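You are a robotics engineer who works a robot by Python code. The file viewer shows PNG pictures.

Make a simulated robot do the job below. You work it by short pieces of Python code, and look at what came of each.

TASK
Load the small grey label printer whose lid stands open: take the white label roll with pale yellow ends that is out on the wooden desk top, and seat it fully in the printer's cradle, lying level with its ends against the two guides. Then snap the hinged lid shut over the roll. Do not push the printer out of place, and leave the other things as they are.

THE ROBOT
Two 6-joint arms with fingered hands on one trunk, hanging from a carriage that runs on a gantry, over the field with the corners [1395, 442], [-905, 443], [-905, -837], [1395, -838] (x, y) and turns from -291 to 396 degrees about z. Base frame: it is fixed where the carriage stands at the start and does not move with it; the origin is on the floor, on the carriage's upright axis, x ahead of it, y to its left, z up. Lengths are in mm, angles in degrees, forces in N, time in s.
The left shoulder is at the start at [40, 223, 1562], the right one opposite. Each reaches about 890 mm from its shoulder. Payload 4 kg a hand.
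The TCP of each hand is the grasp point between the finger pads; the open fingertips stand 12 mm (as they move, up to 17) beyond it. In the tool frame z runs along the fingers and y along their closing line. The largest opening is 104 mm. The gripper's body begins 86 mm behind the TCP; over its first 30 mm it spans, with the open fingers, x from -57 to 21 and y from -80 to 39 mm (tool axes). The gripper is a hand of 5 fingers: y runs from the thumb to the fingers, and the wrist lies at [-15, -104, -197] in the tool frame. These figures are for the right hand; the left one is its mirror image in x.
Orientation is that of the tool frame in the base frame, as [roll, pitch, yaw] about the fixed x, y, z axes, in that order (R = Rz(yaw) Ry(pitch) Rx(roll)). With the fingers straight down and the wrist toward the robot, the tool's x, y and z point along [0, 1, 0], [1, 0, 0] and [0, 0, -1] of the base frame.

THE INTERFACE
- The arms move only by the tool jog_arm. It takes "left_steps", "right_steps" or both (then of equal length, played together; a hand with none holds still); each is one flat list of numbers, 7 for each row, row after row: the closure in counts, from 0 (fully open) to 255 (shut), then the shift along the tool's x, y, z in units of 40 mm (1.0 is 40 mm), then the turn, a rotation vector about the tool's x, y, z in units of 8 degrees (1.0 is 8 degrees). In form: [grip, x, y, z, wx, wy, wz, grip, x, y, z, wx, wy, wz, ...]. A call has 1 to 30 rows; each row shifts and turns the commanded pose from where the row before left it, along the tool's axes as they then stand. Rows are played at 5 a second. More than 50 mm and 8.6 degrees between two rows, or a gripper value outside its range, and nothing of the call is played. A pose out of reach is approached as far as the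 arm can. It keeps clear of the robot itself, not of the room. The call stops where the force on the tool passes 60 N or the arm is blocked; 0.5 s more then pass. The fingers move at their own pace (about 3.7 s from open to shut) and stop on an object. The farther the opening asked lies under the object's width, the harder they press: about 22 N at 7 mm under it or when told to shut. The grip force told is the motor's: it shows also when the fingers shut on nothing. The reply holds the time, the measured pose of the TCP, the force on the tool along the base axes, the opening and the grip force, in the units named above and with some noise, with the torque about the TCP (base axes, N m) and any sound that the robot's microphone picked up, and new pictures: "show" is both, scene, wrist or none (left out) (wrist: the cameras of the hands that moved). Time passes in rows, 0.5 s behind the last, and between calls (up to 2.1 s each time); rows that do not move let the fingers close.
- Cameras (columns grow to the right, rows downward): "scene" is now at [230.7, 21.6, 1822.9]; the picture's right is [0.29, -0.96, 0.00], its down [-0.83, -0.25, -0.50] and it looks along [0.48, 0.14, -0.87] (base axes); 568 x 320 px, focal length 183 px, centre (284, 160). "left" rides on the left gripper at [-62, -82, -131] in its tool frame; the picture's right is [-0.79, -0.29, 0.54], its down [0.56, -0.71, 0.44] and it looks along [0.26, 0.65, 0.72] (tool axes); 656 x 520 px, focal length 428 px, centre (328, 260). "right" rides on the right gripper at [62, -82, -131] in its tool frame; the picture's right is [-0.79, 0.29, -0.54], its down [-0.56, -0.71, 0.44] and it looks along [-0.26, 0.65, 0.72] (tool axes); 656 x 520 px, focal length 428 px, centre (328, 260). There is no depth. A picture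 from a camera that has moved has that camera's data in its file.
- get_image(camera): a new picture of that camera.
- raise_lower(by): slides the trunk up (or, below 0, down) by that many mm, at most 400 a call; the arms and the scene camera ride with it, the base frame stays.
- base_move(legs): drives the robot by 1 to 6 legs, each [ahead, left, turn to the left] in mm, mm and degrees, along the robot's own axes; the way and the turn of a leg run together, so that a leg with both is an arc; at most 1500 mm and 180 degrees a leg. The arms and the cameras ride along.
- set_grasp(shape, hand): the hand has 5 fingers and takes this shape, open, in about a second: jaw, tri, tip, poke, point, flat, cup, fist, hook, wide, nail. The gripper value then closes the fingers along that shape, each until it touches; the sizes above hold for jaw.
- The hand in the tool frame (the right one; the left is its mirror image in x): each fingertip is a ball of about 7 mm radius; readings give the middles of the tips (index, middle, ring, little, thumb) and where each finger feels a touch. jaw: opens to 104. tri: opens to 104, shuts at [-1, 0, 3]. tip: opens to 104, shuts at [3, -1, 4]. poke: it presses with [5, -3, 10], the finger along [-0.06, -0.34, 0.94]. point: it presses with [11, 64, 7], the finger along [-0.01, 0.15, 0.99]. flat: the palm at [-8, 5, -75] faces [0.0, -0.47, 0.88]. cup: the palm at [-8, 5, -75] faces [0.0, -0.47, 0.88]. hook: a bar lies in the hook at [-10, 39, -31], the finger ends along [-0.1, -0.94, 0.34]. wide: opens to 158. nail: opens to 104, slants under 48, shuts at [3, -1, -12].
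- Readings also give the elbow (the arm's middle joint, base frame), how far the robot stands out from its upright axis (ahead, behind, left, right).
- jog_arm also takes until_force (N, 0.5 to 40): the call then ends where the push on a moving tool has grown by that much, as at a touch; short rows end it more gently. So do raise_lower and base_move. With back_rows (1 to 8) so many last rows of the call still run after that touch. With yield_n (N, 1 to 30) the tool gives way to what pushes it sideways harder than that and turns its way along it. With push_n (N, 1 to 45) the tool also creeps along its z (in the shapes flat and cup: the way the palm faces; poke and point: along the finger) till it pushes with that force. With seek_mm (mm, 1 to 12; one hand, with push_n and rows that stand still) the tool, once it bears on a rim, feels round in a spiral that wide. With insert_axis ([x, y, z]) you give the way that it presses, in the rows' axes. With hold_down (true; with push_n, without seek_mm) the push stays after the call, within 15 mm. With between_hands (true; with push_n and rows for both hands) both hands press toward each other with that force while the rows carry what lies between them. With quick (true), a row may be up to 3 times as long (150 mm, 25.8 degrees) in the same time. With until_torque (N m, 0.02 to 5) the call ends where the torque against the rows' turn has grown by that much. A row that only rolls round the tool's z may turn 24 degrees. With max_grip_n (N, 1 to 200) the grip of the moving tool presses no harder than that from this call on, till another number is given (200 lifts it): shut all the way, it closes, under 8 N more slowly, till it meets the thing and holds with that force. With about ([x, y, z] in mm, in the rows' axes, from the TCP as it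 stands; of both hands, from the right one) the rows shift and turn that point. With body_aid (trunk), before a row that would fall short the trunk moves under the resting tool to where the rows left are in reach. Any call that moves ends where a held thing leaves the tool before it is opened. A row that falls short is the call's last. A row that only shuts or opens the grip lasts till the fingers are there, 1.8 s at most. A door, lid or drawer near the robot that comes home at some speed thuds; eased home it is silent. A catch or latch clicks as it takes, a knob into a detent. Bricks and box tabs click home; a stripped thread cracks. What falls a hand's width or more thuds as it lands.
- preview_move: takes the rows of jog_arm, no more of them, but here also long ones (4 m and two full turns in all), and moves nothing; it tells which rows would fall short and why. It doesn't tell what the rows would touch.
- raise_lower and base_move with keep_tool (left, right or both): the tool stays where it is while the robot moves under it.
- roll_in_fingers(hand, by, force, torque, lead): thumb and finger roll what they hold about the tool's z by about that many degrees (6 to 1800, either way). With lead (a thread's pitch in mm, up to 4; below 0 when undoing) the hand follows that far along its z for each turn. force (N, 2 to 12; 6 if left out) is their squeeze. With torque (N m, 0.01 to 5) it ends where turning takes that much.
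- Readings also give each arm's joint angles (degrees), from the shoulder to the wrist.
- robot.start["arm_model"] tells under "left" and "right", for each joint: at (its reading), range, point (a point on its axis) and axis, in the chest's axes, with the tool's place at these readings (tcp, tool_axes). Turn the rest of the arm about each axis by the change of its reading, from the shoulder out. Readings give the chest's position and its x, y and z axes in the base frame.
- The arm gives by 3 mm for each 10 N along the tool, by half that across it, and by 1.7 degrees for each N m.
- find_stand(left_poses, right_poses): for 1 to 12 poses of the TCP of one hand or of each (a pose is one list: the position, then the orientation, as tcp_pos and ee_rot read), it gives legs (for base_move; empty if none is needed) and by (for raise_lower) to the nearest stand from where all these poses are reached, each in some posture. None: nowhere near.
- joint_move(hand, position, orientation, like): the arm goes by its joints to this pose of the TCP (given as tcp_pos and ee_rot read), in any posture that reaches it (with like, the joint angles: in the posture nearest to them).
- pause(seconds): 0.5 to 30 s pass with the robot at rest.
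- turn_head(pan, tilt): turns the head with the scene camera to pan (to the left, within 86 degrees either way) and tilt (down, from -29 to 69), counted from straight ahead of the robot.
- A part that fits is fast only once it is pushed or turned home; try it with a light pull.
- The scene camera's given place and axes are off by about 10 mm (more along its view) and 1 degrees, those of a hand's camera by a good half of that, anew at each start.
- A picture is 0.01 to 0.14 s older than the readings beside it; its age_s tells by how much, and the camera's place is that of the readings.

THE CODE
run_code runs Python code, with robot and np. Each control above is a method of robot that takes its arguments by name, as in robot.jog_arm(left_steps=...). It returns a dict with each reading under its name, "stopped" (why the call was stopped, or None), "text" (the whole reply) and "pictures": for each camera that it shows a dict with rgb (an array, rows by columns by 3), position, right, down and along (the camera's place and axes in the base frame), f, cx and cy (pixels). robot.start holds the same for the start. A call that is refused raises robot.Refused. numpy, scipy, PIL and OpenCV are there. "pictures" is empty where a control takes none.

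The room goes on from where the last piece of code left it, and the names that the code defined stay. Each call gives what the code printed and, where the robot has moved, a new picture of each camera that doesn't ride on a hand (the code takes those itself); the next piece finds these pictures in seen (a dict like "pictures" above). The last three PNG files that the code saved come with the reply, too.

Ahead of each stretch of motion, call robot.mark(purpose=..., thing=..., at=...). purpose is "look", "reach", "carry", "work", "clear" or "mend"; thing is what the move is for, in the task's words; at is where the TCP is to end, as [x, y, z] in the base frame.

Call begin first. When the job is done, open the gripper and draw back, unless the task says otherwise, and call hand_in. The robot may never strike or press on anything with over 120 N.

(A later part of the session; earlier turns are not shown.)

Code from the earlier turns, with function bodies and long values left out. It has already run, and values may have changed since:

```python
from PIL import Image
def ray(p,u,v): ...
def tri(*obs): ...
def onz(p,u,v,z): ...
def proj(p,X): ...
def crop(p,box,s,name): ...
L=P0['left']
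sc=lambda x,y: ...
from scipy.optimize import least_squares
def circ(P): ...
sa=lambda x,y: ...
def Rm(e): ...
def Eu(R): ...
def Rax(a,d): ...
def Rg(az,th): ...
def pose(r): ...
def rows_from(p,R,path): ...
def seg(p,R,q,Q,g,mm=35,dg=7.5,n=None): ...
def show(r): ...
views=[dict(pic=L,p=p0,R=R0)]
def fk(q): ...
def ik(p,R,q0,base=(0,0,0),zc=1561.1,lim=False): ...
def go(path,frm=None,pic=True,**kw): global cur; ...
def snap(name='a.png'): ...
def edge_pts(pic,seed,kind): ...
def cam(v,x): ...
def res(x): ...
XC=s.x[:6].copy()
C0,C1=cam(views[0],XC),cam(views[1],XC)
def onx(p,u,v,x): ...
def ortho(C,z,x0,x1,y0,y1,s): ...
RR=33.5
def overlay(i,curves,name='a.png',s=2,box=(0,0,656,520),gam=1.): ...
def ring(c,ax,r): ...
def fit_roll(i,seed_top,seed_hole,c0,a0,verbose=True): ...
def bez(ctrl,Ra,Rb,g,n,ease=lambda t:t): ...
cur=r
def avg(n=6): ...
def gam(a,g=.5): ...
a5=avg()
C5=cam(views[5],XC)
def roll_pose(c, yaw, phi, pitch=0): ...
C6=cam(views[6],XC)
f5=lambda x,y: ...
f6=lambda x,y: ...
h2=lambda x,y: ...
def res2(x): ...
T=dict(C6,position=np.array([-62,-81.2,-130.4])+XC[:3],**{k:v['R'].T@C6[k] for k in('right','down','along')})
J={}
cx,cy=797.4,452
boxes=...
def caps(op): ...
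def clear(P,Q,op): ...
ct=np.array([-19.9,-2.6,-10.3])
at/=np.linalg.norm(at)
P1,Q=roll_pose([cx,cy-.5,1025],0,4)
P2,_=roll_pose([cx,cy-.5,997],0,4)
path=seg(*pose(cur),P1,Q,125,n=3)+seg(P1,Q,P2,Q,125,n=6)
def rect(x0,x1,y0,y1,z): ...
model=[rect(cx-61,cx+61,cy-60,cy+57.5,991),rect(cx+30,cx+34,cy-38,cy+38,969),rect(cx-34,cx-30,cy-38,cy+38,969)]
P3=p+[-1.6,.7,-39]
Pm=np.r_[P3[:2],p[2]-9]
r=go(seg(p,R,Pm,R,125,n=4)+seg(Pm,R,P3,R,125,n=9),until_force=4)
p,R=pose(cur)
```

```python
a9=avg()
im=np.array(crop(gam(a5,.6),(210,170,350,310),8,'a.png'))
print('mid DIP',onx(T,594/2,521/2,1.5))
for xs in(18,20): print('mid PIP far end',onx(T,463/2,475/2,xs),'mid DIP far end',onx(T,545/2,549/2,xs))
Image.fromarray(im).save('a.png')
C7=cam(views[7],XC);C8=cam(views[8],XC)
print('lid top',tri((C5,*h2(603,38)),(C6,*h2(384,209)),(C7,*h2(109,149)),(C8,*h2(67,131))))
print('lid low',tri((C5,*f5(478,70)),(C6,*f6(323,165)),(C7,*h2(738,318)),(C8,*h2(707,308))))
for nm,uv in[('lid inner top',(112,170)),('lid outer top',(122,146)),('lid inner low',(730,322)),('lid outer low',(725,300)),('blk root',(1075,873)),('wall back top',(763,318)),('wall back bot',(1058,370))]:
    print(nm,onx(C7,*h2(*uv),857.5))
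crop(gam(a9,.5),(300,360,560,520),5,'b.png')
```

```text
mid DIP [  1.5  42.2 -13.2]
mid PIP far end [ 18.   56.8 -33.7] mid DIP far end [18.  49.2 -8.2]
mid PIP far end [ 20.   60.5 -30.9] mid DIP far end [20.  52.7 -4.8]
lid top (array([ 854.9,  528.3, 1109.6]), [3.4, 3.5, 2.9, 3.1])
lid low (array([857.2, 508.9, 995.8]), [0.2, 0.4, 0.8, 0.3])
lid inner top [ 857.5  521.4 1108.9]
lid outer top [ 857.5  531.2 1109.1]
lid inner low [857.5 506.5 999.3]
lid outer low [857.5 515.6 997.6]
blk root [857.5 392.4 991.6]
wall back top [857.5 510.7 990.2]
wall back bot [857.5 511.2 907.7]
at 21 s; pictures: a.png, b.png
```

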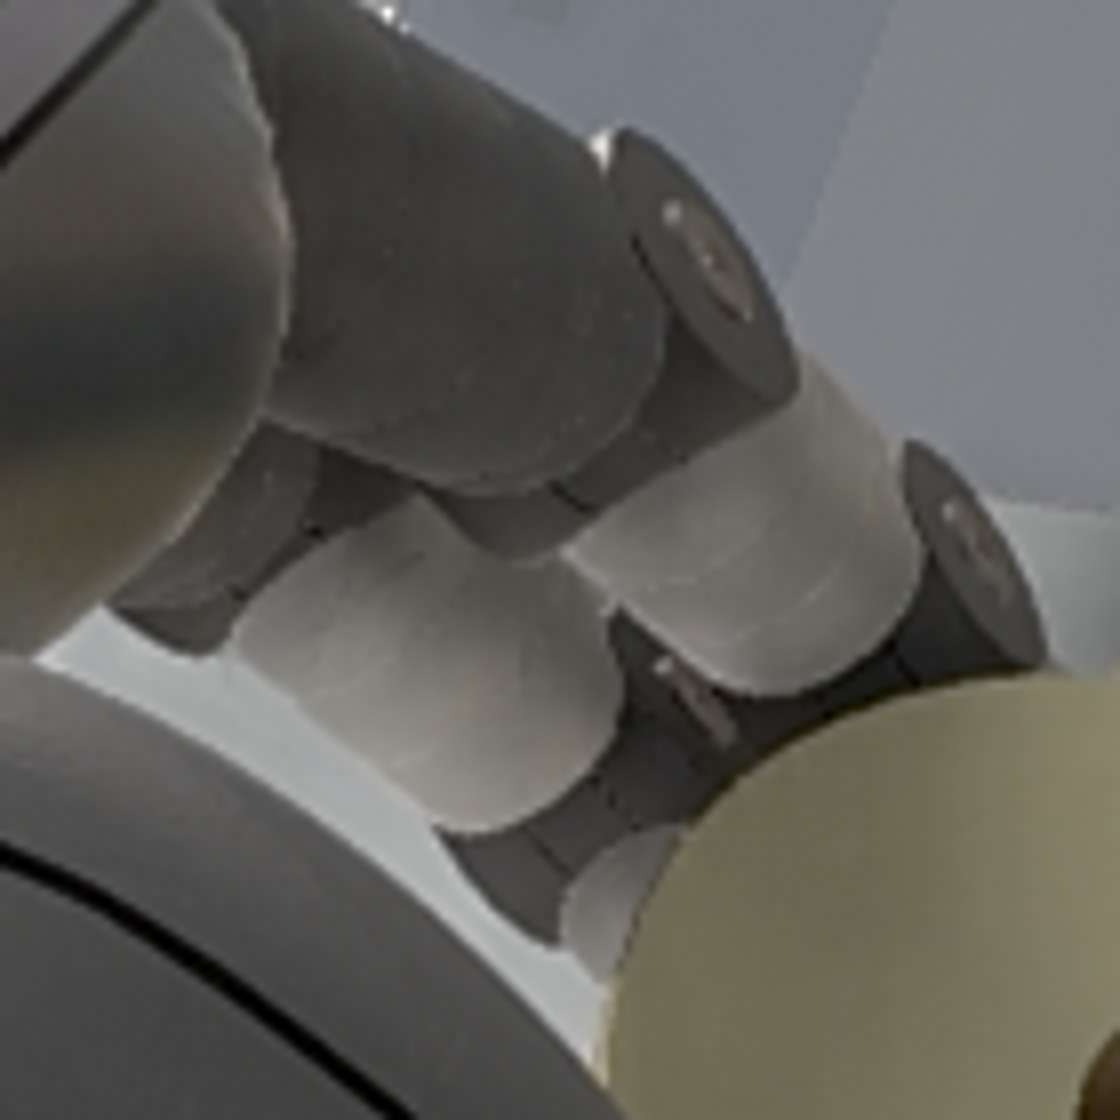

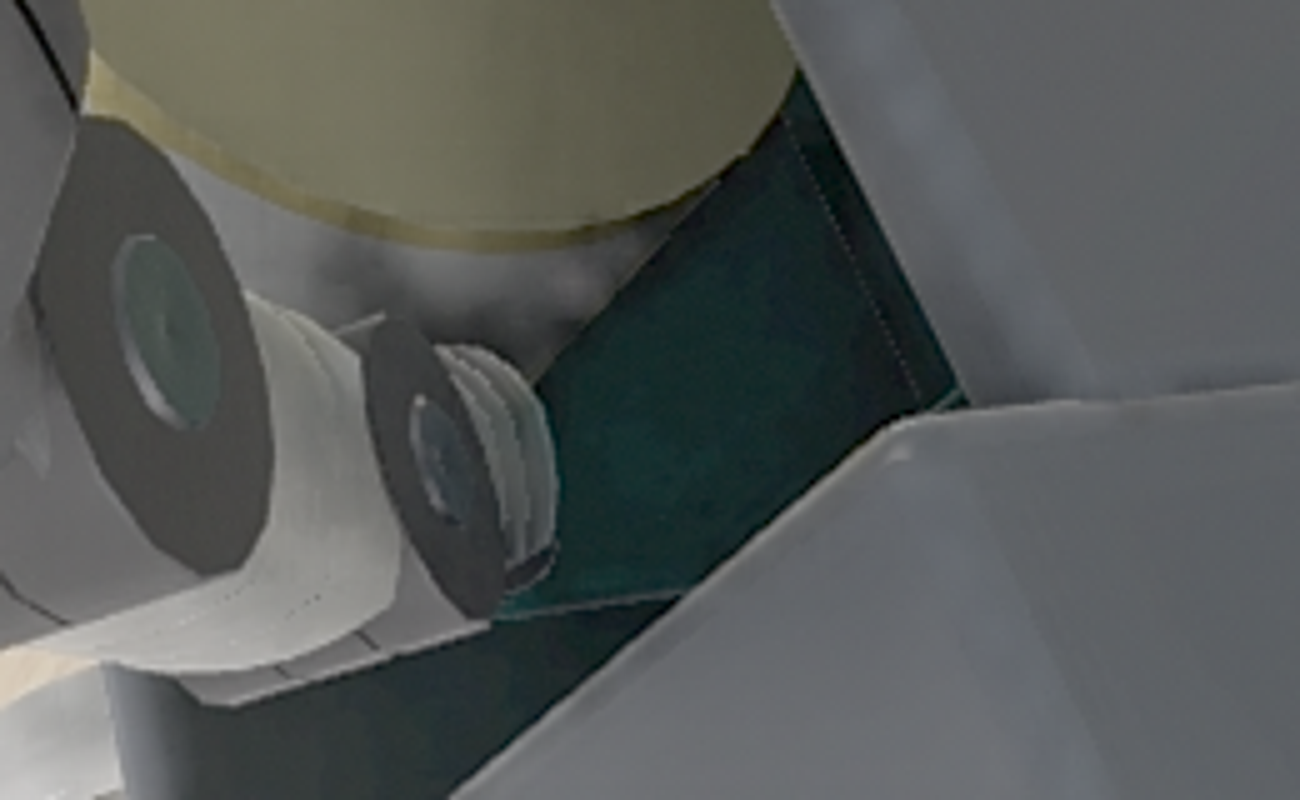

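```python
C9=cam(views[9],XC)
for C,uv in[(C5,(603,38)),(C6,(384,209)),(C7,(109,149)),(C8,(67,131)),(C9,(67,133))]: print(onx(C,*h2(*uv),857))
def cyl(near,far,xc):
    s=least_squares(lambda h:(onx(T,*near,xc-h[0])-onx(T,*far,xc+h[0]))[1:],[9.]);return s.x[0],onx(T,*near,xc-s.x[0]),s.fun
g8=lambda x,y:(210+x/8,170+y/8)
print('thumb IP',cyl((300+490/5,360+622/5),(300+232/5,360+707/5),0))
print('idx PIP',cyl(g8(785,408),g8(528,563),-10))
# seam (middle plane) points at the lower silhouette
for n_,uv,xc in[('idx PIP seam',g8(655,487),-10),('mid PIP seam',g8(320,570),10),('mid PIP far',g8(195,655),19),('mid DIP far',g8(555,948),18)]: print(n_,onx(T,*uv,xc))
J['mPIP']=np.array([10,52.,-38]);J['mDIP']=np.array([10,43.5,-13.])
def caps(op):
    f=op/14
    PIP=J['PIP']+(J['PIPo']-J['PIP'])*f;dD=(J['DIPo']-J['DIP'])*f;M=J['tMCP']+(J['tMCPo']-J['tMCP'])*f;I=J['tIP']+(J['tIPo']-J['tIP'])*f
    ch={'idx':[([-9,38+op,4],7.5),(J['DIP']+dD,8.5),(PIP,9.5),([-11,30,-70],12)],'mid':[([10.5,37+op,4],7.5),(J['mDIP']+dD,8.5),(J['mPIP']+[0,f,0],9),([10,33,-75],11)],'th':[([0,-39-op,3],8.5),(I,9.5),(M,11.5),([-5,-40,-85],17)]}
    out=[]
    for k,c in ch.items():
        for j,((a,ra),(b,rb)) in enumerate(zip(c[:-1],c[1:])):
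            for t in np.linspace(0,1,10): out.append((k+str(j),np.array(a)*(1-t)+np.array(b)*t,ra*(1-t)+rb*t))
    return out
boxes.pop('lid',None)
def clear(P,Q,op):
    o={};cs=[(k,P+Q@c,rr) for k,c,rr in caps(op)]
    for n_,(a,b) in boxes.items(): o[n_]=min((round(float(np.linalg.norm(c-np.clip(c,a,b))-rr),1),k) for k,c,rr in cs)
    o['lid']=min((round(float(506.5+(c[2]-999.3)*.136-c[1]-rr),1),k) for k,c,rr in cs if c[2]>995)
    return {k:v for k,v in o.items() if v[0]<8}
print('now',clear(*pose(cur),0))
for z in(990,985,980,975,970,965,960):
    b=max((min(v[0] for op in(0,4) for v in clear(*roll_pose([cx,y,z],0,phi),op).values()),y,phi) for y in np.arange(448,455,1.) for phi in range(4,22,2))
    print(z,b,clear(*roll_pose([cx,b[1],z],0,b[2]),4))
```

```text
[ 857.   505.1 1111.6]
[ 857.   515.7 1110.8]
[ 857.   530.1 1110.9]
[ 857.   531.1 1109.7]
[ 857.   529.9 1110.1]
thumb IP (np.float64(8.2195750152152), array([ -8.2, -55.3, -18.8]), array([-2. ,  0.5]))
idx PIP (np.float64(7.5089716376314914), array([-17.5,  36.3, -32.9]), array([-1. ,  1.1]))
idx PIP seam [-10.   36.7 -33.5]
mid PIP seam [ 10.   48.3 -32.7]
mid PIP far [ 19.   49.4 -32.3]
mid DIP far [18.  41.8 -5.6]
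now {'back': (5.4, 'idx0'), 'block': (3.9, 'th0'), 'lid': (-0.3, 'mid1')}
990 (0.9, np.float64(451.0), 6) {'back': (1.5, 'idx0'), 'block': (0.9, 'th0'), 'lid': (1.0, 'mid1')}
985 (0.6, np.float64(452.0), 8) {'back': (0.6, 'idx0'), 'block': (0.6, 'th1'), 'lid': (1.2, 'mid1')}
980 (0.1, np.float64(452.0), 8) {'back': (0.6, 'idx0'), 'block': (0.1, 'th1'), 'lid': (0.5, 'mid1')}
975 (-0.4, np.float64(452.0), 8) {'back': (0.6, 'idx0'), 'block': (-0.4, 'th1'), 'lid': (-0.2, 'mid1')}
970 (-0.9, np.float64(452.0), 8) {'back': (0.5, 'mid0'), 'block': (-0.8, 'th1'), 'lid': (-0.9, 'mid1')}
965 (-1.6, np.float64(454.0), 10) {'wall+x': (7.6, 'th2'), 'back': (-1.4, 'idx0'), 'block': (-0.8, 'th1'), 'g+': (7.8, 'idx0'), 'lid': (-1.6, 'mid1')}
960 (-2.3, np.float64(454.0), 10) {'wall+x': (3.6, 'th2'), 'back': (-2.3, 'mid1'), 'block': (-1.5, 'th2'), 'g+': (4.5, 'idx0'), 'lid': (-2.3, 'mid1')}
at 21 s; pictures: none, as the robot has not moved
```

```python
p,R=pose(cur)
Pa,Q=roll_pose([cx+.3,450.8,986],0,8);Pb,_=roll_pose([cx+.3,450.8,966],0,8)
robot.mark(purpose='carry',thing='white label roll',at=[float(x) for x in Pb])
r=go(seg(p,R,Pa,Q,125,n=3)+seg(Pa,Q,Pb,Q,125,n=8),until_force=4.5);print(r['stopped'])
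p,R=pose(cur);print('centre',p+R@(ct-at*27),(R@at).tolist());print(clear(p,R,0),clear(p,R,4))
overlay(-1,model+[ring(p+R@ct,R@at,RR),ring(p+R@ct,R@at,12.3)],gam=.7)
```

```text
clock: 24.2
left_tcp_pos: [802.8, 453.0, 975.0]
left_ee_rot: [170.4, -36.4, -174.3]
left_contact_force: [-0.3, -1.3, -1.0]
left_moment: [0.09, -0.02, -0.01]
left_finger_gap: 60.3
left_finger_force: 18.4
left_shape: tri
left_fingertips: [[-8.8, 37.1, 3.7], [9.5, 36.0, 3.7], [27.2, -4.6, -66.0], [42.7, -7.2, -70.6], [-0.5, -40.3, 2.7]]
left_touch: [[-7.9, 32.5, 3.2], [9.6, 31.3, 5.4], -, -, [-0.5, -35.3, 3.8]]
left_joint angles: [18.9, 9.4, 0.0, 42.8, -46.0, -82.2, 73.0]
left_elbow: [670.5, 169.6, 1249.3]
left joints allow a turn about the tool's z of: [130.0, -20.0]
trunk travel left (down, up): [-735.0, 65.0]
robot x, y, heading: [581.3, -149.5, 17.7]
stands out: [697.0, 94.0, 568.0, 293.0]
chest position: [583.7, -151.0, 1561.3]
chest axes: [[0.9529, 0.3034, 0.0], [-0.3034, 0.9529, -0.0003], [-0.0001, 0.0003, 1.0]]
head pan, tilt: [16.9, 60.2]
stopped in row 11 (left hand): the force on the tool changed by as much as was asked; the commanded pose now lies on the row's line, as far along as the tool got
view 10
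stopped in row 11 (left hand): the force on the tool changed by as much as was asked; the commanded pose now lies on the row's line, as far along as the tool got
centre [797.9 450.8 971.1] [0.9999782088255768, 0.0050671792761743766, -0.004231497155191895]
{'back': (4.1, 'mid0'), 'block': (-1.6, 'th1'), 'lid': (0.4, 'mid1')} {'back': (1.7, 'idx0'), 'block': (-1.6, 'th1'), 'lid': (0.1, 'mid1')}
at 24 s; pictures: scene, a.png
```

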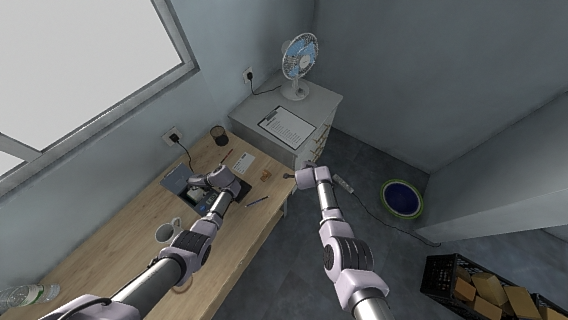

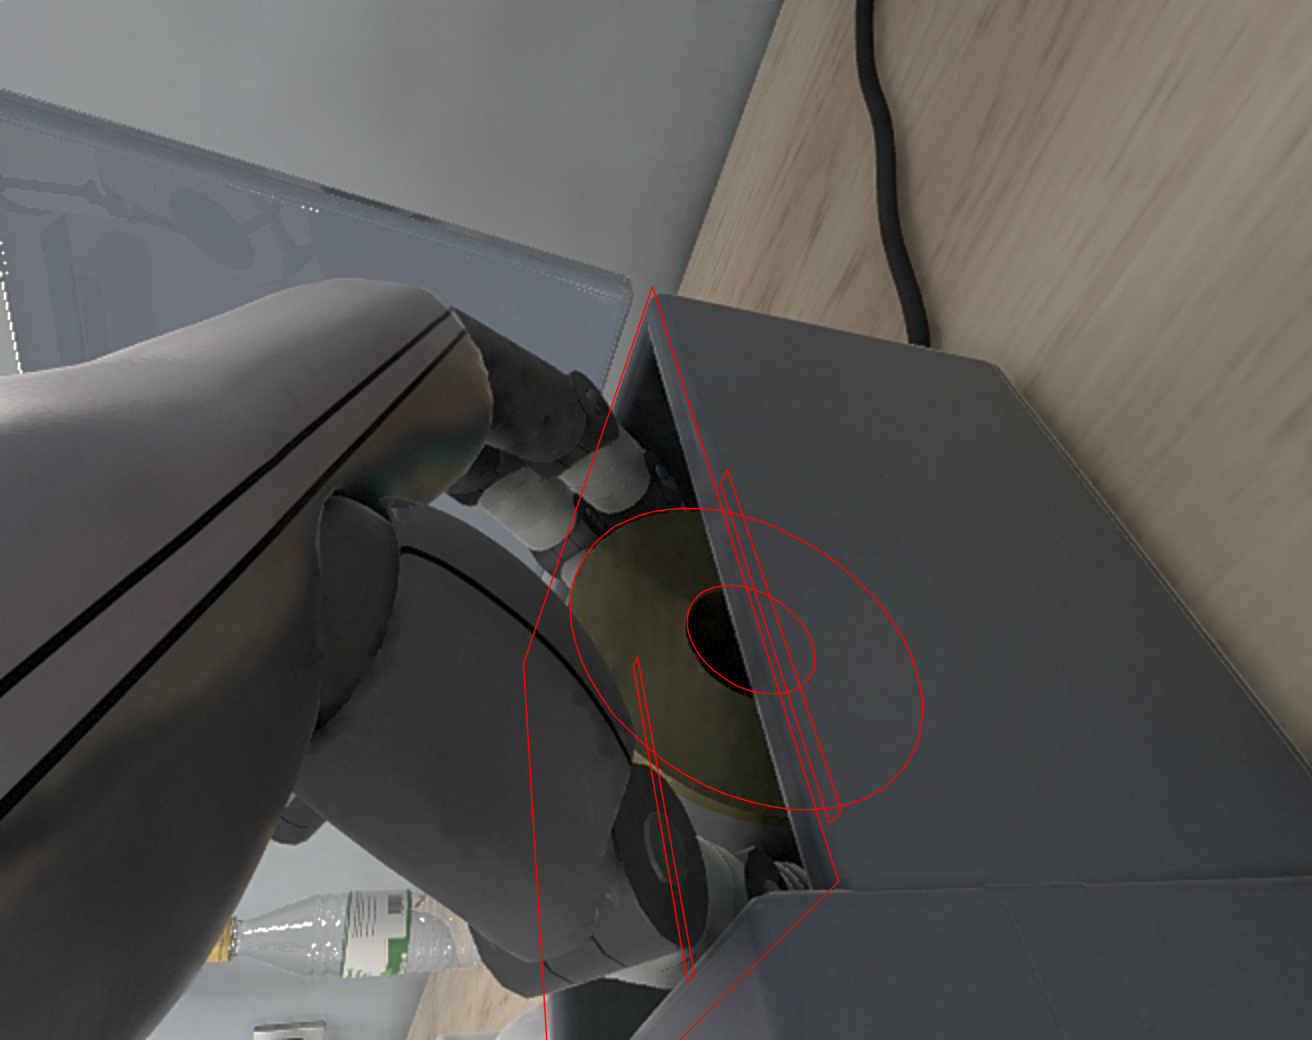

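```python
p,R=pose(cur)
robot.mark(purpose='clear',thing='white label roll',at=[float(x) for x in p])
r=robot.jog_arm(left_steps=[84,0,0,0,0,0,0]*2);cur=r;show(r);snap()
overlay(-1,[ring(np.array([cx+27,cy,950]),[1,0,0],RR),ring(np.array([cx-27,cy,950]),[1,0,0],RR)],gam=.6)
```

```text
clock: 25.6
left_tcp_pos: [802.7, 452.1, 974.4]
left_ee_rot: [170.2, -36.2, -174.0]
left_contact_force: [-0.2, -4.7, 1.2]
left_mean force: [0.14, -2.54, 0.31]
left_moment: [0.16, -0.03, 0.07]
left_finger_gap: 69.2
left_finger_force: 0.0
left_shape: tri
left_fingertips: [[-9.1, 40.8, 3.4], [10.5, 37.3, 4.1], [27.2, -4.6, -66.0], [42.7, -7.2, -70.6], [0.6, -42.3, 3.1]]
left_touch: [-, [7.7, 56.4, -4.1], -, -, [-1.1, -54.0, -41.6]]
left_joint angles: [18.9, 9.4, 0.0, 42.8, -46.1, -82.4, 73.0]
left_elbow: [670.2, 169.6, 1249.2]
left joints allow a turn about the tool's z of: [130.0, -20.0]
trunk travel left (down, up): [-735.0, 65.0]
robot x, y, heading: [581.2, -149.6, 17.7]
stands out: [697.0, 94.0, 568.0, 293.0]
chest position: [583.6, -151.2, 1561.3]
chest axes: [[0.9529, 0.3034, -0.0002], [-0.3034, 0.9529, -0.0005], [0.0, 0.0005, 1.0]]
head pan, tilt: [16.9, 60.2]
view 11
at 26 s; pictures: scene, a.png
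```

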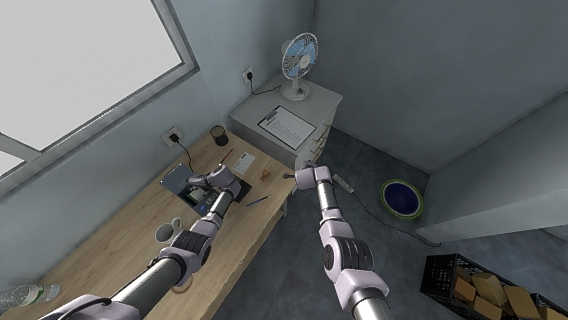

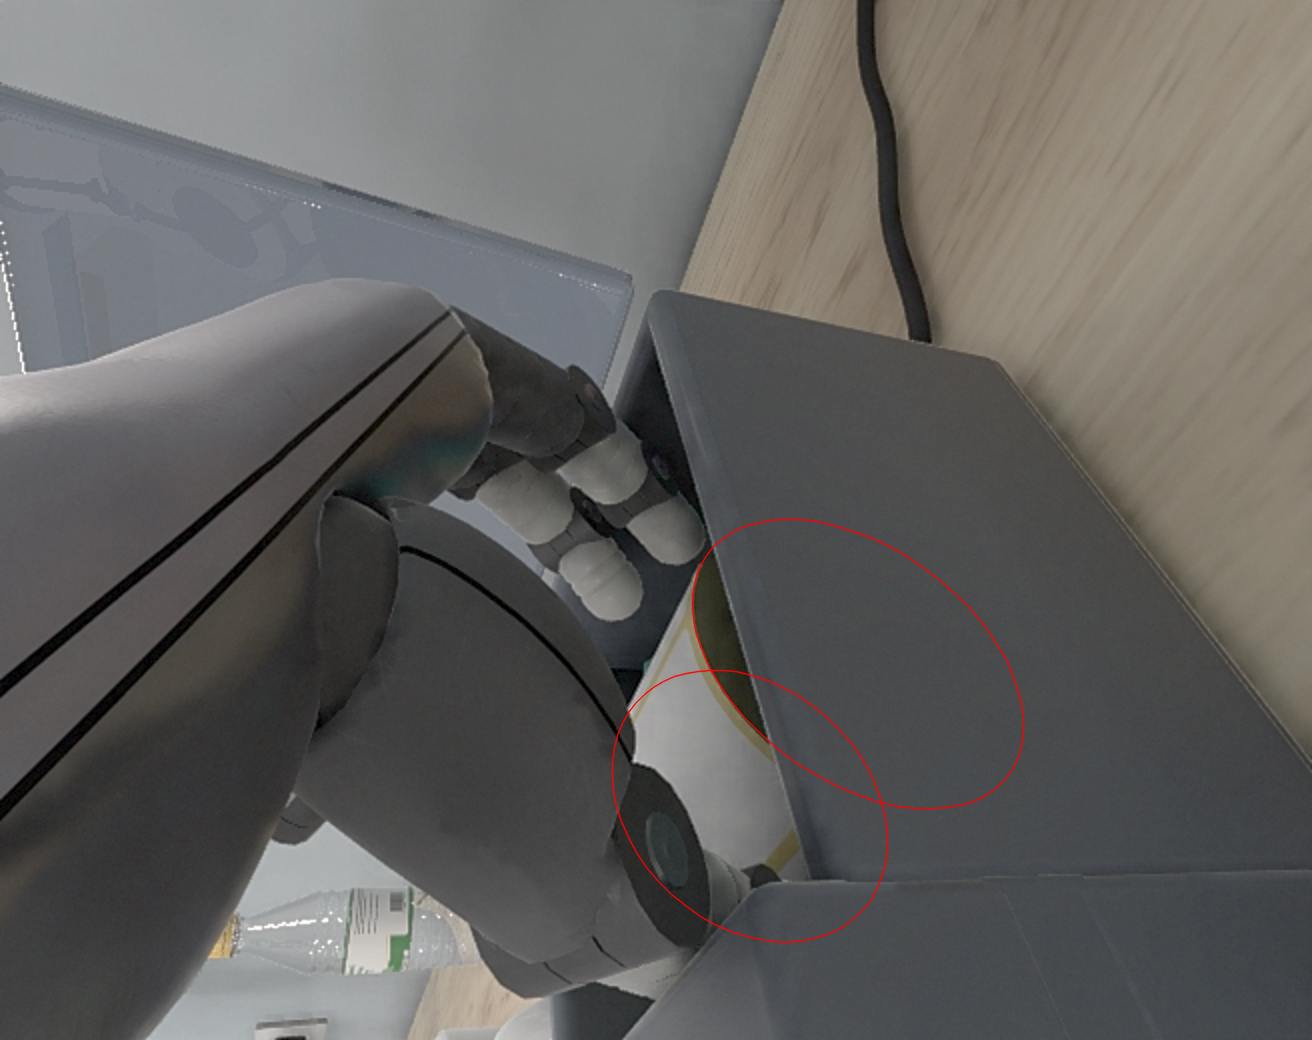

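```python
p,R=pose(cur)
P1=p+[0,0,4];P2=p+[0,0,14];P3=p+[0,0,32];P4=np.array([797,454,1085.])
R4=Rax([1,0,0],9)@Rg(0,112)
robot.mark(purpose='clear',thing='white label roll',at=[float(x) for x in P4])
path=[(106,p+[0,0,.6],R),(106,p+[0,0,1.8],R),(106,P1,R),(106,P2,R),(106,P3,R)]+seg(P3,R,P4,R4,106,n=4)
r=go(path);print(r['stopped'])
a=avg()
overlay(-1,model+[ring(np.array([cx+27,cy,950]),[1,0,0],RR),ring(np.array([cx-27,cy,950]),[1,0,0],RR)],gam=.7)
crop(gam(a,.6),(356,130,656,430),4,'b.png')
crop(gam(L['rgb'],.6),(0,0,60,50),12,'c.png')
```

```text
clock: 28.3
left_tcp_pos: [796.0, 456.6, 1087.0]
left_ee_rot: [170.5, -21.9, -177.1]
left_contact_force: [0.4, 0.4, -0.4]
left_moment: [0.01, 0.01, 0.0]
left_finger_gap: 60.4
left_finger_force: 0.0
left_shape: tri
left_fingertips: [[-8.8, 37.7, 3.2], [10.1, 37.3, 3.4], [25.8, -7.4, -55.2], [42.2, -10.1, -62.0], [-0.1, -39.4, 2.8]]
left_joint angles: [4.3, 15.8, 0.0, 86.2, -34.5, -93.3, 62.9]
left_elbow: [578.5, 179.7, 1232.3]
left joints allow a turn about the tool's z of: [160.0, -50.0]
trunk travel left (down, up): [-735.0, 65.0]
robot x, y, heading: [581.3, -149.6, 17.7]
stands out: [698.0, 94.0, 575.0, 293.0]
chest position: [583.7, -150.9, 1561.2]
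chest axes: [[0.9529, 0.3033, 0.0001], [-0.3033, 0.9529, -0.0001], [-0.0001, 0.0001, 1.0]]
head pan, tilt: [16.9, 60.2]
view 12
None
at 28 s; pictures: scene, a.png, b.png, c.png
```

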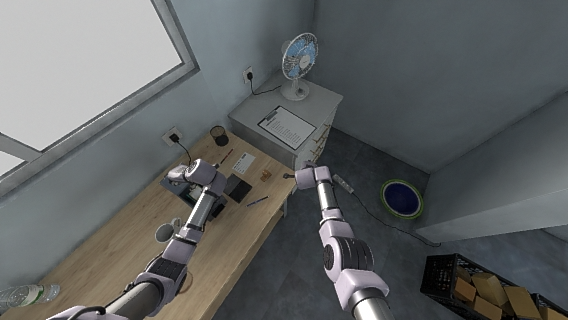

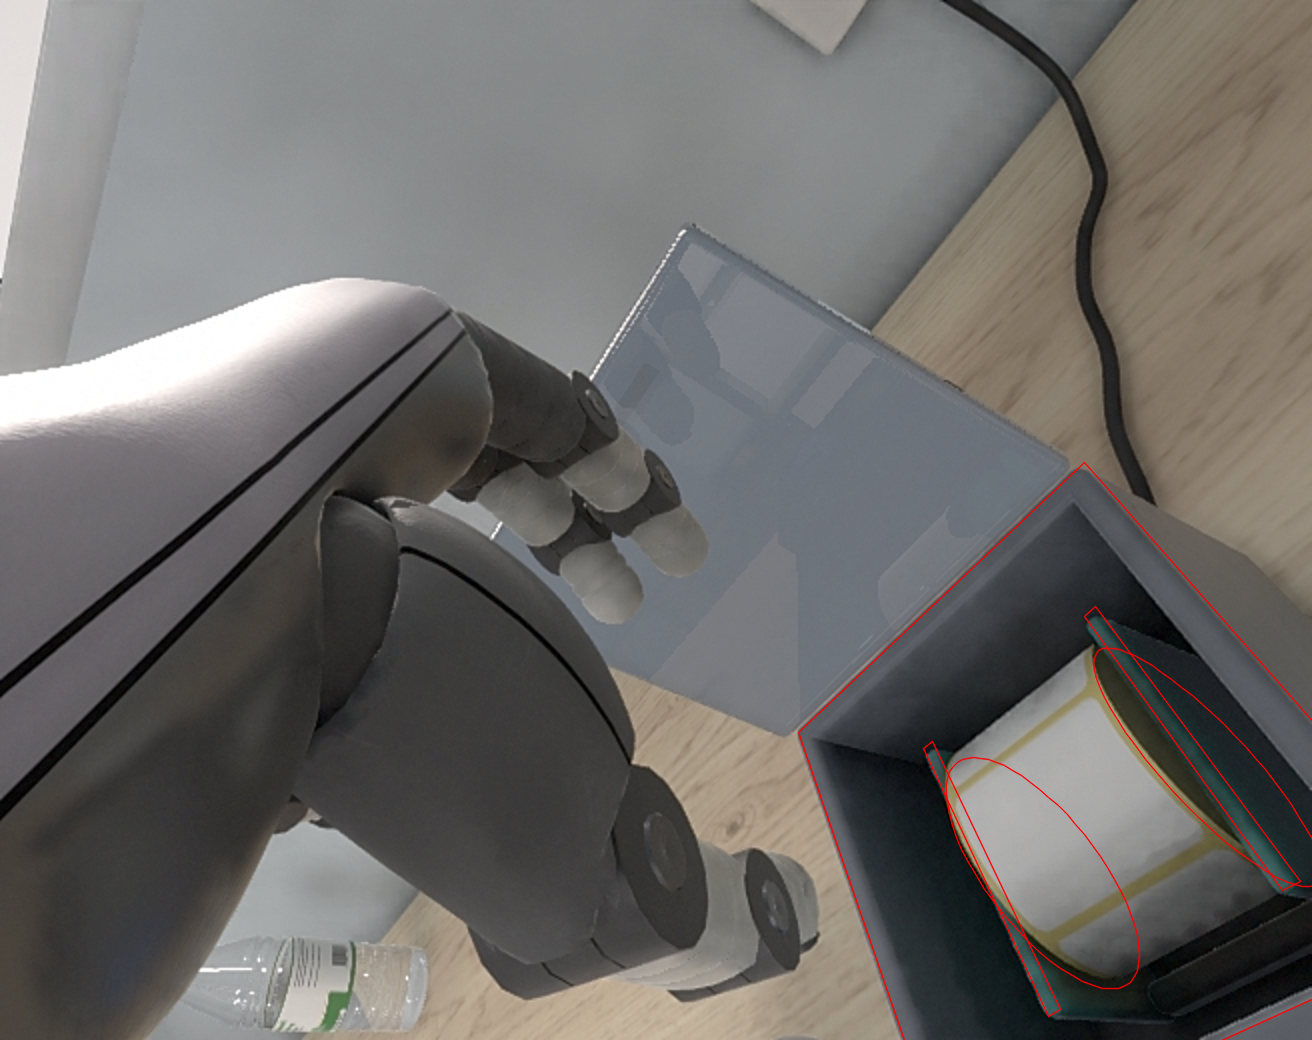

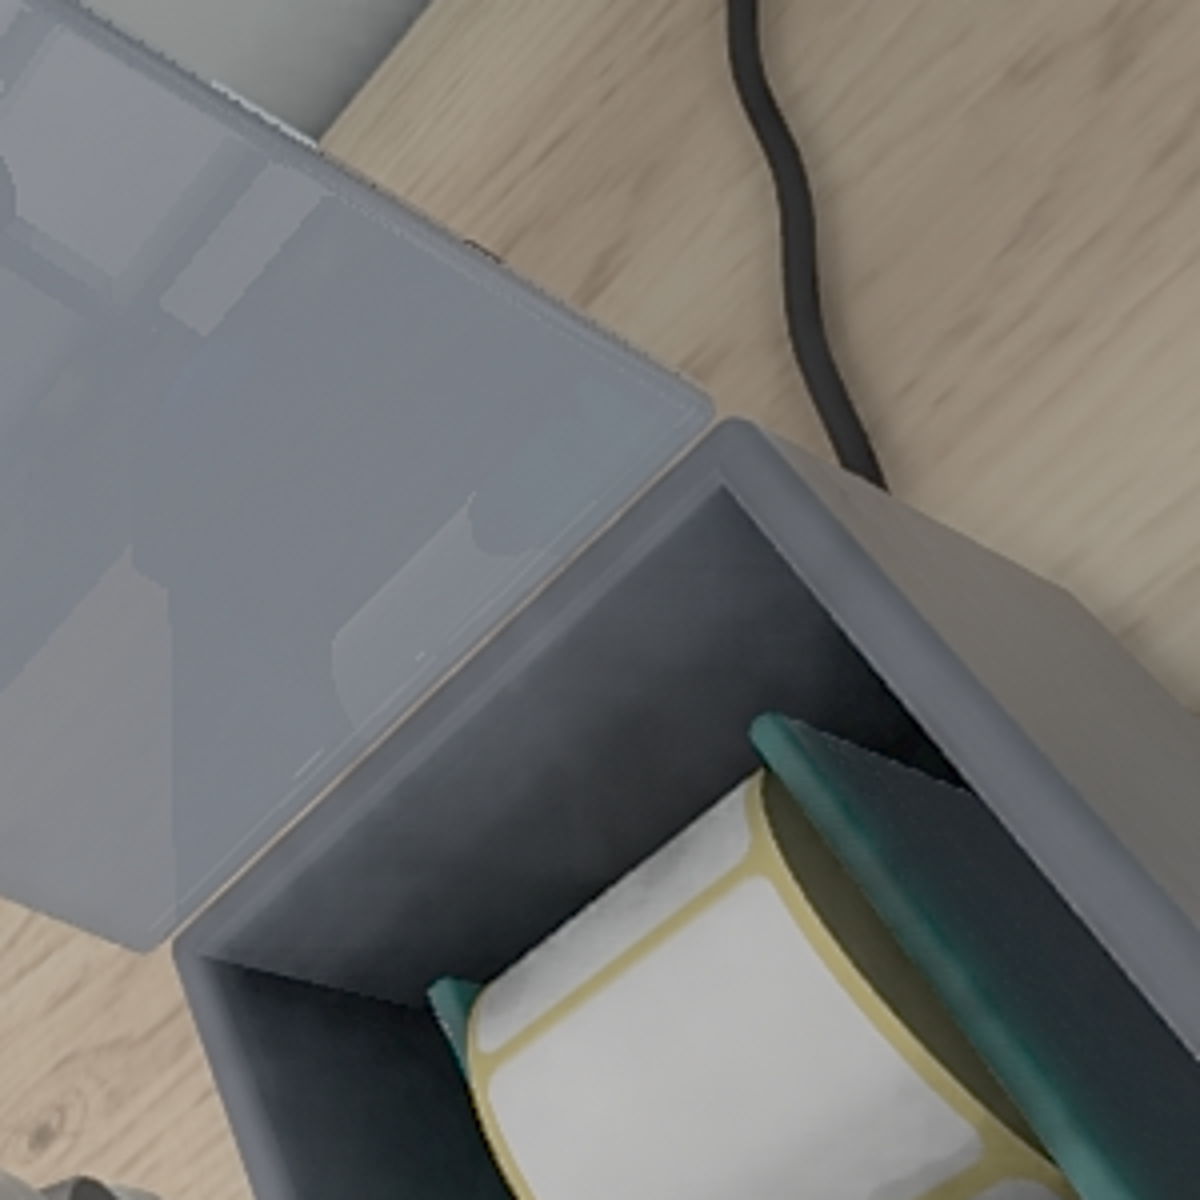

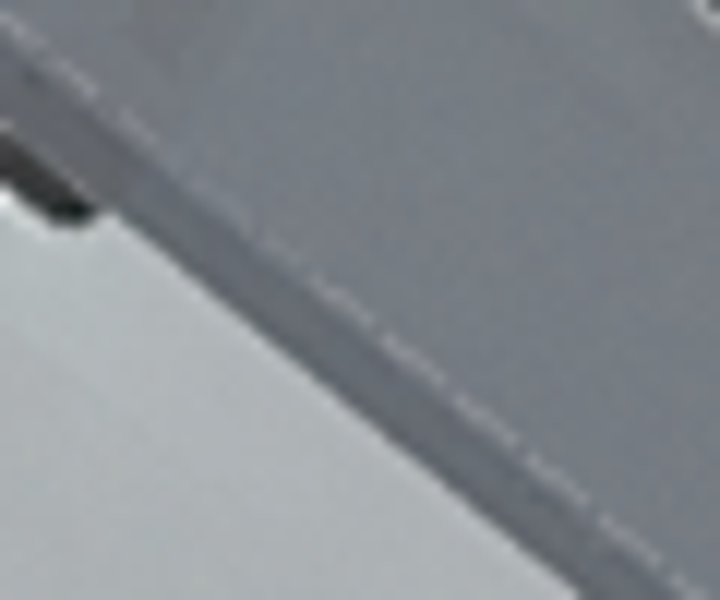

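```python
C12=cam(views[12],XC)
print('lid top',onx(C12,*h2(690,225),857),onz(C12,*h2(690,225),1110),onz(C12,*h2(495,532),1110))
print('ridge',[onx(C0,70/12,228/12,x) for x in(762,772)],'lid outer',onx(C0,110/12,210/12,732),'inner',onx(C0,140/12,140/12,732))
H=np.array([510.5,995.5])
def lidpt(ang,rad,off):
    a=np.radians(ang);u=np.array([-np.cos(a),np.sin(a)]);n=np.array([np.sin(a),np.cos(a)])
    return np.r_[cx,H+rad*u+off*n]
tipT=np.array([-.3,58.5,3.4])
def tip_pose(X,phi,th=96):
    Q=Rax([1,0,0],phi)@Rg(0,th);return X-Q@tipT,Q
bs=(583.7,-150.9,17.66)
q=np.array(cur['left_joint angles'])
for X,phi in [([cx,520,1135],8),([cx,552,1128],8),(lidpt(98,95,26),8),(lidpt(75,92,14),4),(lidpt(45,92,12),-3),(lidpt(20,92,12),-8),(lidpt(0,92,11),-12)]:
    P,Q=tip_pose(np.array(X,float),phi);q,e,pts=ik(P,Q,q,bs)
    print(np.array(X),P,q,round(e,1),'ring',P+Q@[31,20,-21],'thumb',P+Q@[0,-59.5,2],'tips z',(P+np.array([[-10.4,57.8,2.4],[9.8,59.2,4.5]])@Q.T)[:,2])
```

```text
lid top [ 857.   529.8 1108.8] [ 857.7  526.8 1110. ] [ 762.4  528.7 1110. ]
ridge [array([ 762. ,  529.9, 1095.4]), array([ 772. ,  534.1, 1094.9])] lid outer [ 732.   513.7 1095.6] inner [ 732.   507.3 1096.9]
[ 797.4  520.  1135. ] [ 797.5  461.6 1130.2] [ -4.   24.7   0.  104.2 -20.2 -92.7  71.8] 0.0 ring [ 768.8  478.  1156.9] thumb [ 797.2  403.  1120. ] tips z [1134.8 1135.1]
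[ 797.4  552.  1128. ] [ 797.5  493.6 1123.2] [ -2.8  28.6   0.   99.3 -16.2 -89.2  73.3] 0.0 ring [ 768.8  510.  1149.9] thumb [ 797.2  435.  1113. ] tips z [1127.8 1128.1]
[ 797.4  549.5 1086. ] [ 797.5  491.1 1081.2] [ -3.   25.2   0.   92.7 -19.8 -82.7  75.1] 0.0 ring [ 768.8  507.5 1107.9] thumb [ 797.2  432.4 1070.9] tips z [1085.8 1086. ]
[ 797.4  500.2 1088. ] [ 797.5  441.6 1087.3] [ -4.8  21.2   0.  100.3 -19.8 -89.2  72.7] 0.0 ring [ 768.8  459.9 1112.8] thumb [ 797.2  382.4 1081.2] tips z [1087.9 1088. ]
[ 797.4  453.9 1069. ] [ 797.5  395.7 1075.5] [ -5.7  17.5   0.  103.9 -16.8 -93.4  71. ] 0.0 ring [ 768.8  416.9 1098.6] thumb [ 797.2  336.2 1076.6] tips z [1069. 1069.]
[ 797.4  428.2 1038.2] [ 797.5  370.7 1049.8] [ -6.2  15.2   0.  102.4 -14.3 -92.7  71. ] 0.0 ring [ 768.8  393.9 1070.9] thumb [ 797.2  311.5 1056.1] tips z [1038.3 1038.1]
[ 797.4  418.5 1006.5] [ 797.5  362.  1022. ] [ -6.   14.9   0.   98.6 -10.6 -90.2  71.4] 0.0 ring [ 768.8  386.6 1041.4] thumb [ 797.2  303.4 1032.4] tips z [1006.6 1006.3]
at 28 s; pictures: none, as the robot has not moved
```

```python
p,R=pose(cur)
P,Q=tip_pose(np.array([cx,566,1128.]),-6)
path=bez([p,p+[0,-4,72],P],R,Q,0,10)
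q=np.array(cur['left_joint angles'])
for g,X,Y in path:
    q,e,pts=ik(X,Y,q,bs);print(X+Y@tipT,q,round(e,1))
t=robot.preview_move(left_steps=rows_from(p,R,path))['text'];print(t)
if t.startswith('every row'):
    robot.mark(purpose='reach',thing="printer's hinged lid",at=[float(x) for x in P+[0,0,-34]])
    r=go(path)
```

```text
[ 795.6  514.7 1101. ] [  4.   16.8   0.   89.1 -32.3 -95.   62. ] 0.0
[ 795.5  515.3 1110.6] [  3.7  18.3   0.   92.1 -29.1 -96.9  61.6] 0.0
[ 795.4  517.2 1120.1] [  3.5  20.3   0.   95.  -25.2 -98.8  61.6] 0.0
[ 795.5  520.7 1128.1] [   3.2   22.8    0.    97.6  -20.5 -100.3   62.3] 0.0
[ 795.6  526.1 1133.7] [   2.9   25.7    0.    99.5  -15.2 -101.3   63.6] 0.0
[ 795.9  533.1 1136.6] [   2.4   28.9    0.   100.7   -9.6 -101.3   65.6] 0.0
[ 796.3  541.5 1136.8] [   1.9   32.1    0.   101.1   -4.  -100.5   67.8] 0.0
[ 796.7  550.4 1134.8] [  1.3  35.1   0.  100.8   1.  -98.9  69.8] 0.0
[ 797.1  558.9 1131.5] [  0.9  37.5   0.  100.    5.1 -96.9  71.3] 0.0
[ 797.4  566.  1128. ] [  0.6  39.2   0.   99.    8.  -95.1  72.2] 0.0
every row is in reach
left fingertips at the last pose, as now bent (base frame): [[806.0, 545.0, 1127.0], [787.0, 544.0, 1129.0], [778.0, 506.0, 1194.0], [763.0, 504.0, 1203.0], [798.0, 468.0, 1137.0]]
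clock: 30.7
left_tcp_pos: [797.9, 509.0, 1136.8]
left_ee_rot: [-173.9, -6.1, 179.7]
left_contact_force: [0.2, 0.3, -0.2]
left_moment: [-0.03, 0.0, 0.0]
left_finger_gap: 97.8
left_finger_force: 0.0
left_shape: tri
left_fingertips: [[-11.1, 57.8, 2.8], [9.6, 59.0, 4.1], [25.8, -7.4, -55.2], [42.2, -10.1, -62.0], [0.3, -59.4, 2.2]]
left_joint angles: [0.9, 39.0, 0.0, 98.6, 7.9, -95.1, 72.3]
left_elbow: [523.9, 289.7, 1297.8]
left joints allow a turn about the tool's z of: [160.0, -40.0]
trunk travel left (down, up): [-735.0, 65.0]
robot x, y, heading: [581.2, -149.6, 17.7]
stands out: [697.0, 94.0, 644.0, 293.0]
chest position: [583.6, -150.8, 1561.3]
chest axes: [[0.9529, 0.3034, 0.0], [-0.3034, 0.9529, 0.0001], [0.0, -0.0001, 1.0]]
head pan, tilt: [16.9, 60.2]
view 13
at 32 s; pictures: scene, a.png
```

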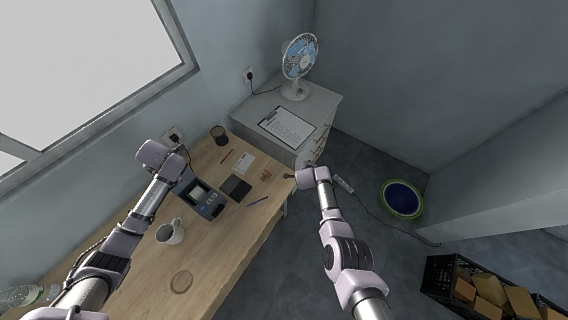

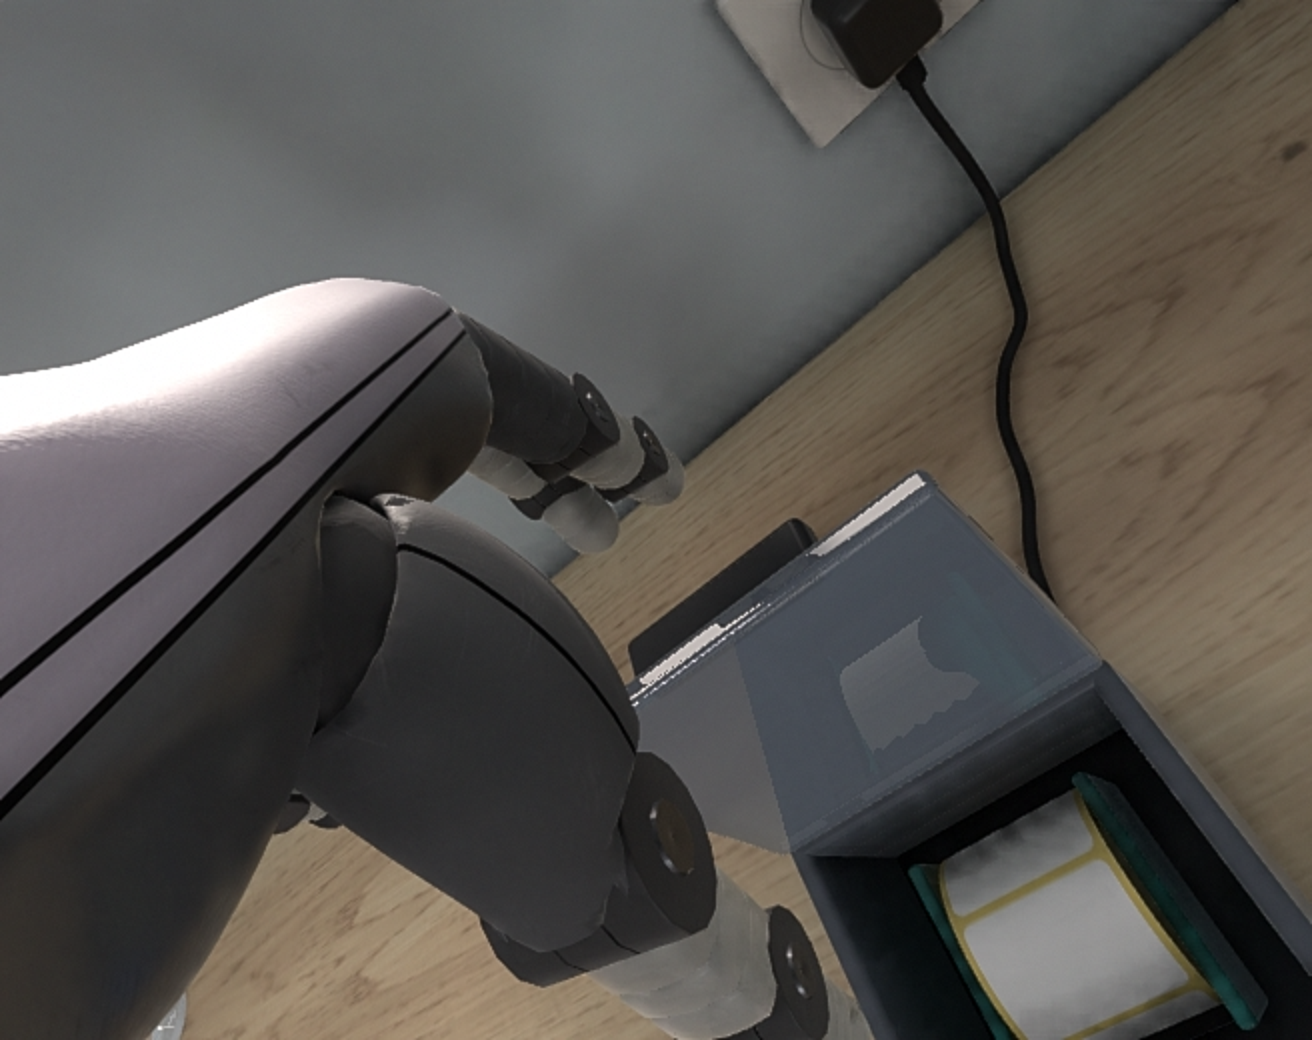

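```python
C13=cam(views[13],XC)
print('lid outer',onz(C13,*h2(920,469),1109),'inner',onz(C13,*h2(935,487),1110))
for z in(1103,1107): print('ridge',onz(C13,*h2(797,515),z),onz(C13,*h2(625,642),z))
overlay(-1,model+[ring(np.array([cx+27,cy,950]),[1,0,0],RR),ring(np.array([cx-27,cy,950]),[1,0,0],RR)],gam=.6,s=4,box=(380,280,656,520))
p,R=pose(cur)
path=[(0,*tip_pose(np.array([cx,y,z]),-6)) for y,z in[(566,1120),(564,1108),(559,1098)]]
for ang in np.arange(96,11,-6.): path.append((0,*tip_pose(lidpt(ang,105,25),-6-4*(96-ang)/84)))
q=np.array(cur['left_joint angles'])
for g,X,Y in path:
    q,e,pts=ik(X,Y,q,bs);print(X+Y@tipT,X+Y@[31,20,-21],q,round(e,1))
print(robot.preview_move(left_steps=rows_from(p,R,path))['text'])
```

```text
lid outer [ 856.7  534.5 1109. ] inner [ 857.1  528.3 1110. ]
ridge [ 826.7  547.9 1103. ] [ 769.   549.1 1103. ]
ridge [ 827.7  545.4 1107. ] [ 771.3  546.6 1107. ]
[ 797.4  566.  1120. ] [ 768.8  530.6 1151.4] [  0.6  38.3   0.   97.9   7.2 -94.   71.9] 0.0
[ 797.4  564.  1108. ] [ 768.8  528.6 1139.4] [  0.5  36.9   0.   96.5   5.7 -92.5  71.7] 0.0
[ 797.4  559.  1098. ] [ 768.8  523.6 1129.4] [  0.1  35.5   0.   95.8   4.3 -91.5  71.6] 0.0
[ 797.4  546.3 1097.3] [ 768.8  510.9 1128.7] [ -0.7  34.2   0.   97.7   3.  -92.7  72. ] 0.0
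[ 797.4  535.5 1100.5] [ 768.8  500.2 1132.1] [ -1.3  33.6   0.   99.9   2.6 -94.4  72.3] 0.0
[ 797.4  524.4 1102.5] [ 768.8  489.3 1134.3] [ -1.8  32.7   0.  101.8   2.  -96.   72.5] 0.0
[ 797.4  513.1 1103.4] [ 768.8  478.2 1135.3] [ -2.3  31.6   0.  103.4   1.1 -97.3  72.6] 0.0
[ 797.4  501.8 1103.1] [ 768.8  467.1 1135.2] [ -2.7  30.2   0.  104.9   0.  -98.4  72.5] 0.0
[ 797.4  490.6 1101.6] [ 768.8  456.  1133.9] [ -3.1  28.7   0.  106.1  -1.3 -99.3  72.3] 0.0
[ 797.4  479.7 1098.9] [ 768.8  445.2 1131.4] [  -3.5   27.1    0.   107.    -2.7 -100.    72. ] 0.0
[ 797.4  469.  1095.1] [ 768.8  434.7 1127.8] [  -3.9   25.3    0.   107.6   -4.2 -100.3   71.6] 0.0
[ 797.4  458.8 1090.3] [ 768.8  424.7 1123.1] [  -4.2   23.5    0.   108.    -5.8 -100.4   71.2] 0.0
[ 797.4  449.2 1084.3] [ 768.8  415.2 1117.3] [  -4.6   21.7    0.   108.1   -7.3 -100.1   70.9] 0.0
[ 797.4  440.2 1077.4] [ 768.8  406.4 1110.6] [ -5.   19.9   0.  107.9  -8.8 -99.6  70.5] 0.0
[ 797.4  432.1 1069.7] [ 768.8  398.4 1103. ] [ -5.4  18.3   0.  107.5 -10.2 -98.9  70.3] 0.0
[ 797.4  424.7 1061. ] [ 768.8  391.3 1094.5] [ -5.8  16.8   0.  106.8 -11.4 -97.9  70.2] 0.0
[ 797.4  418.4 1051.7] [ 768.8  385.1 1085.4] [ -6.1  15.4   0.  105.9 -12.5 -96.7  70.2] 0.0
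[ 797.4  413.  1041.8] [ 768.8  379.9 1075.6] [ -6.4  14.2   0.  104.7 -13.3 -95.3  70.3] 0.0
every row is in reach
left fingertips at the last pose, as now bent (base frame): [[808.0, 411.0, 1040.0], [787.0, 412.0, 1041.0], [777.0, 357.0, 1112.0], [762.0, 356.0, 1121.0], [797.0, 296.0, 1062.0]]
at 34 s; pictures: scene, a.png
```

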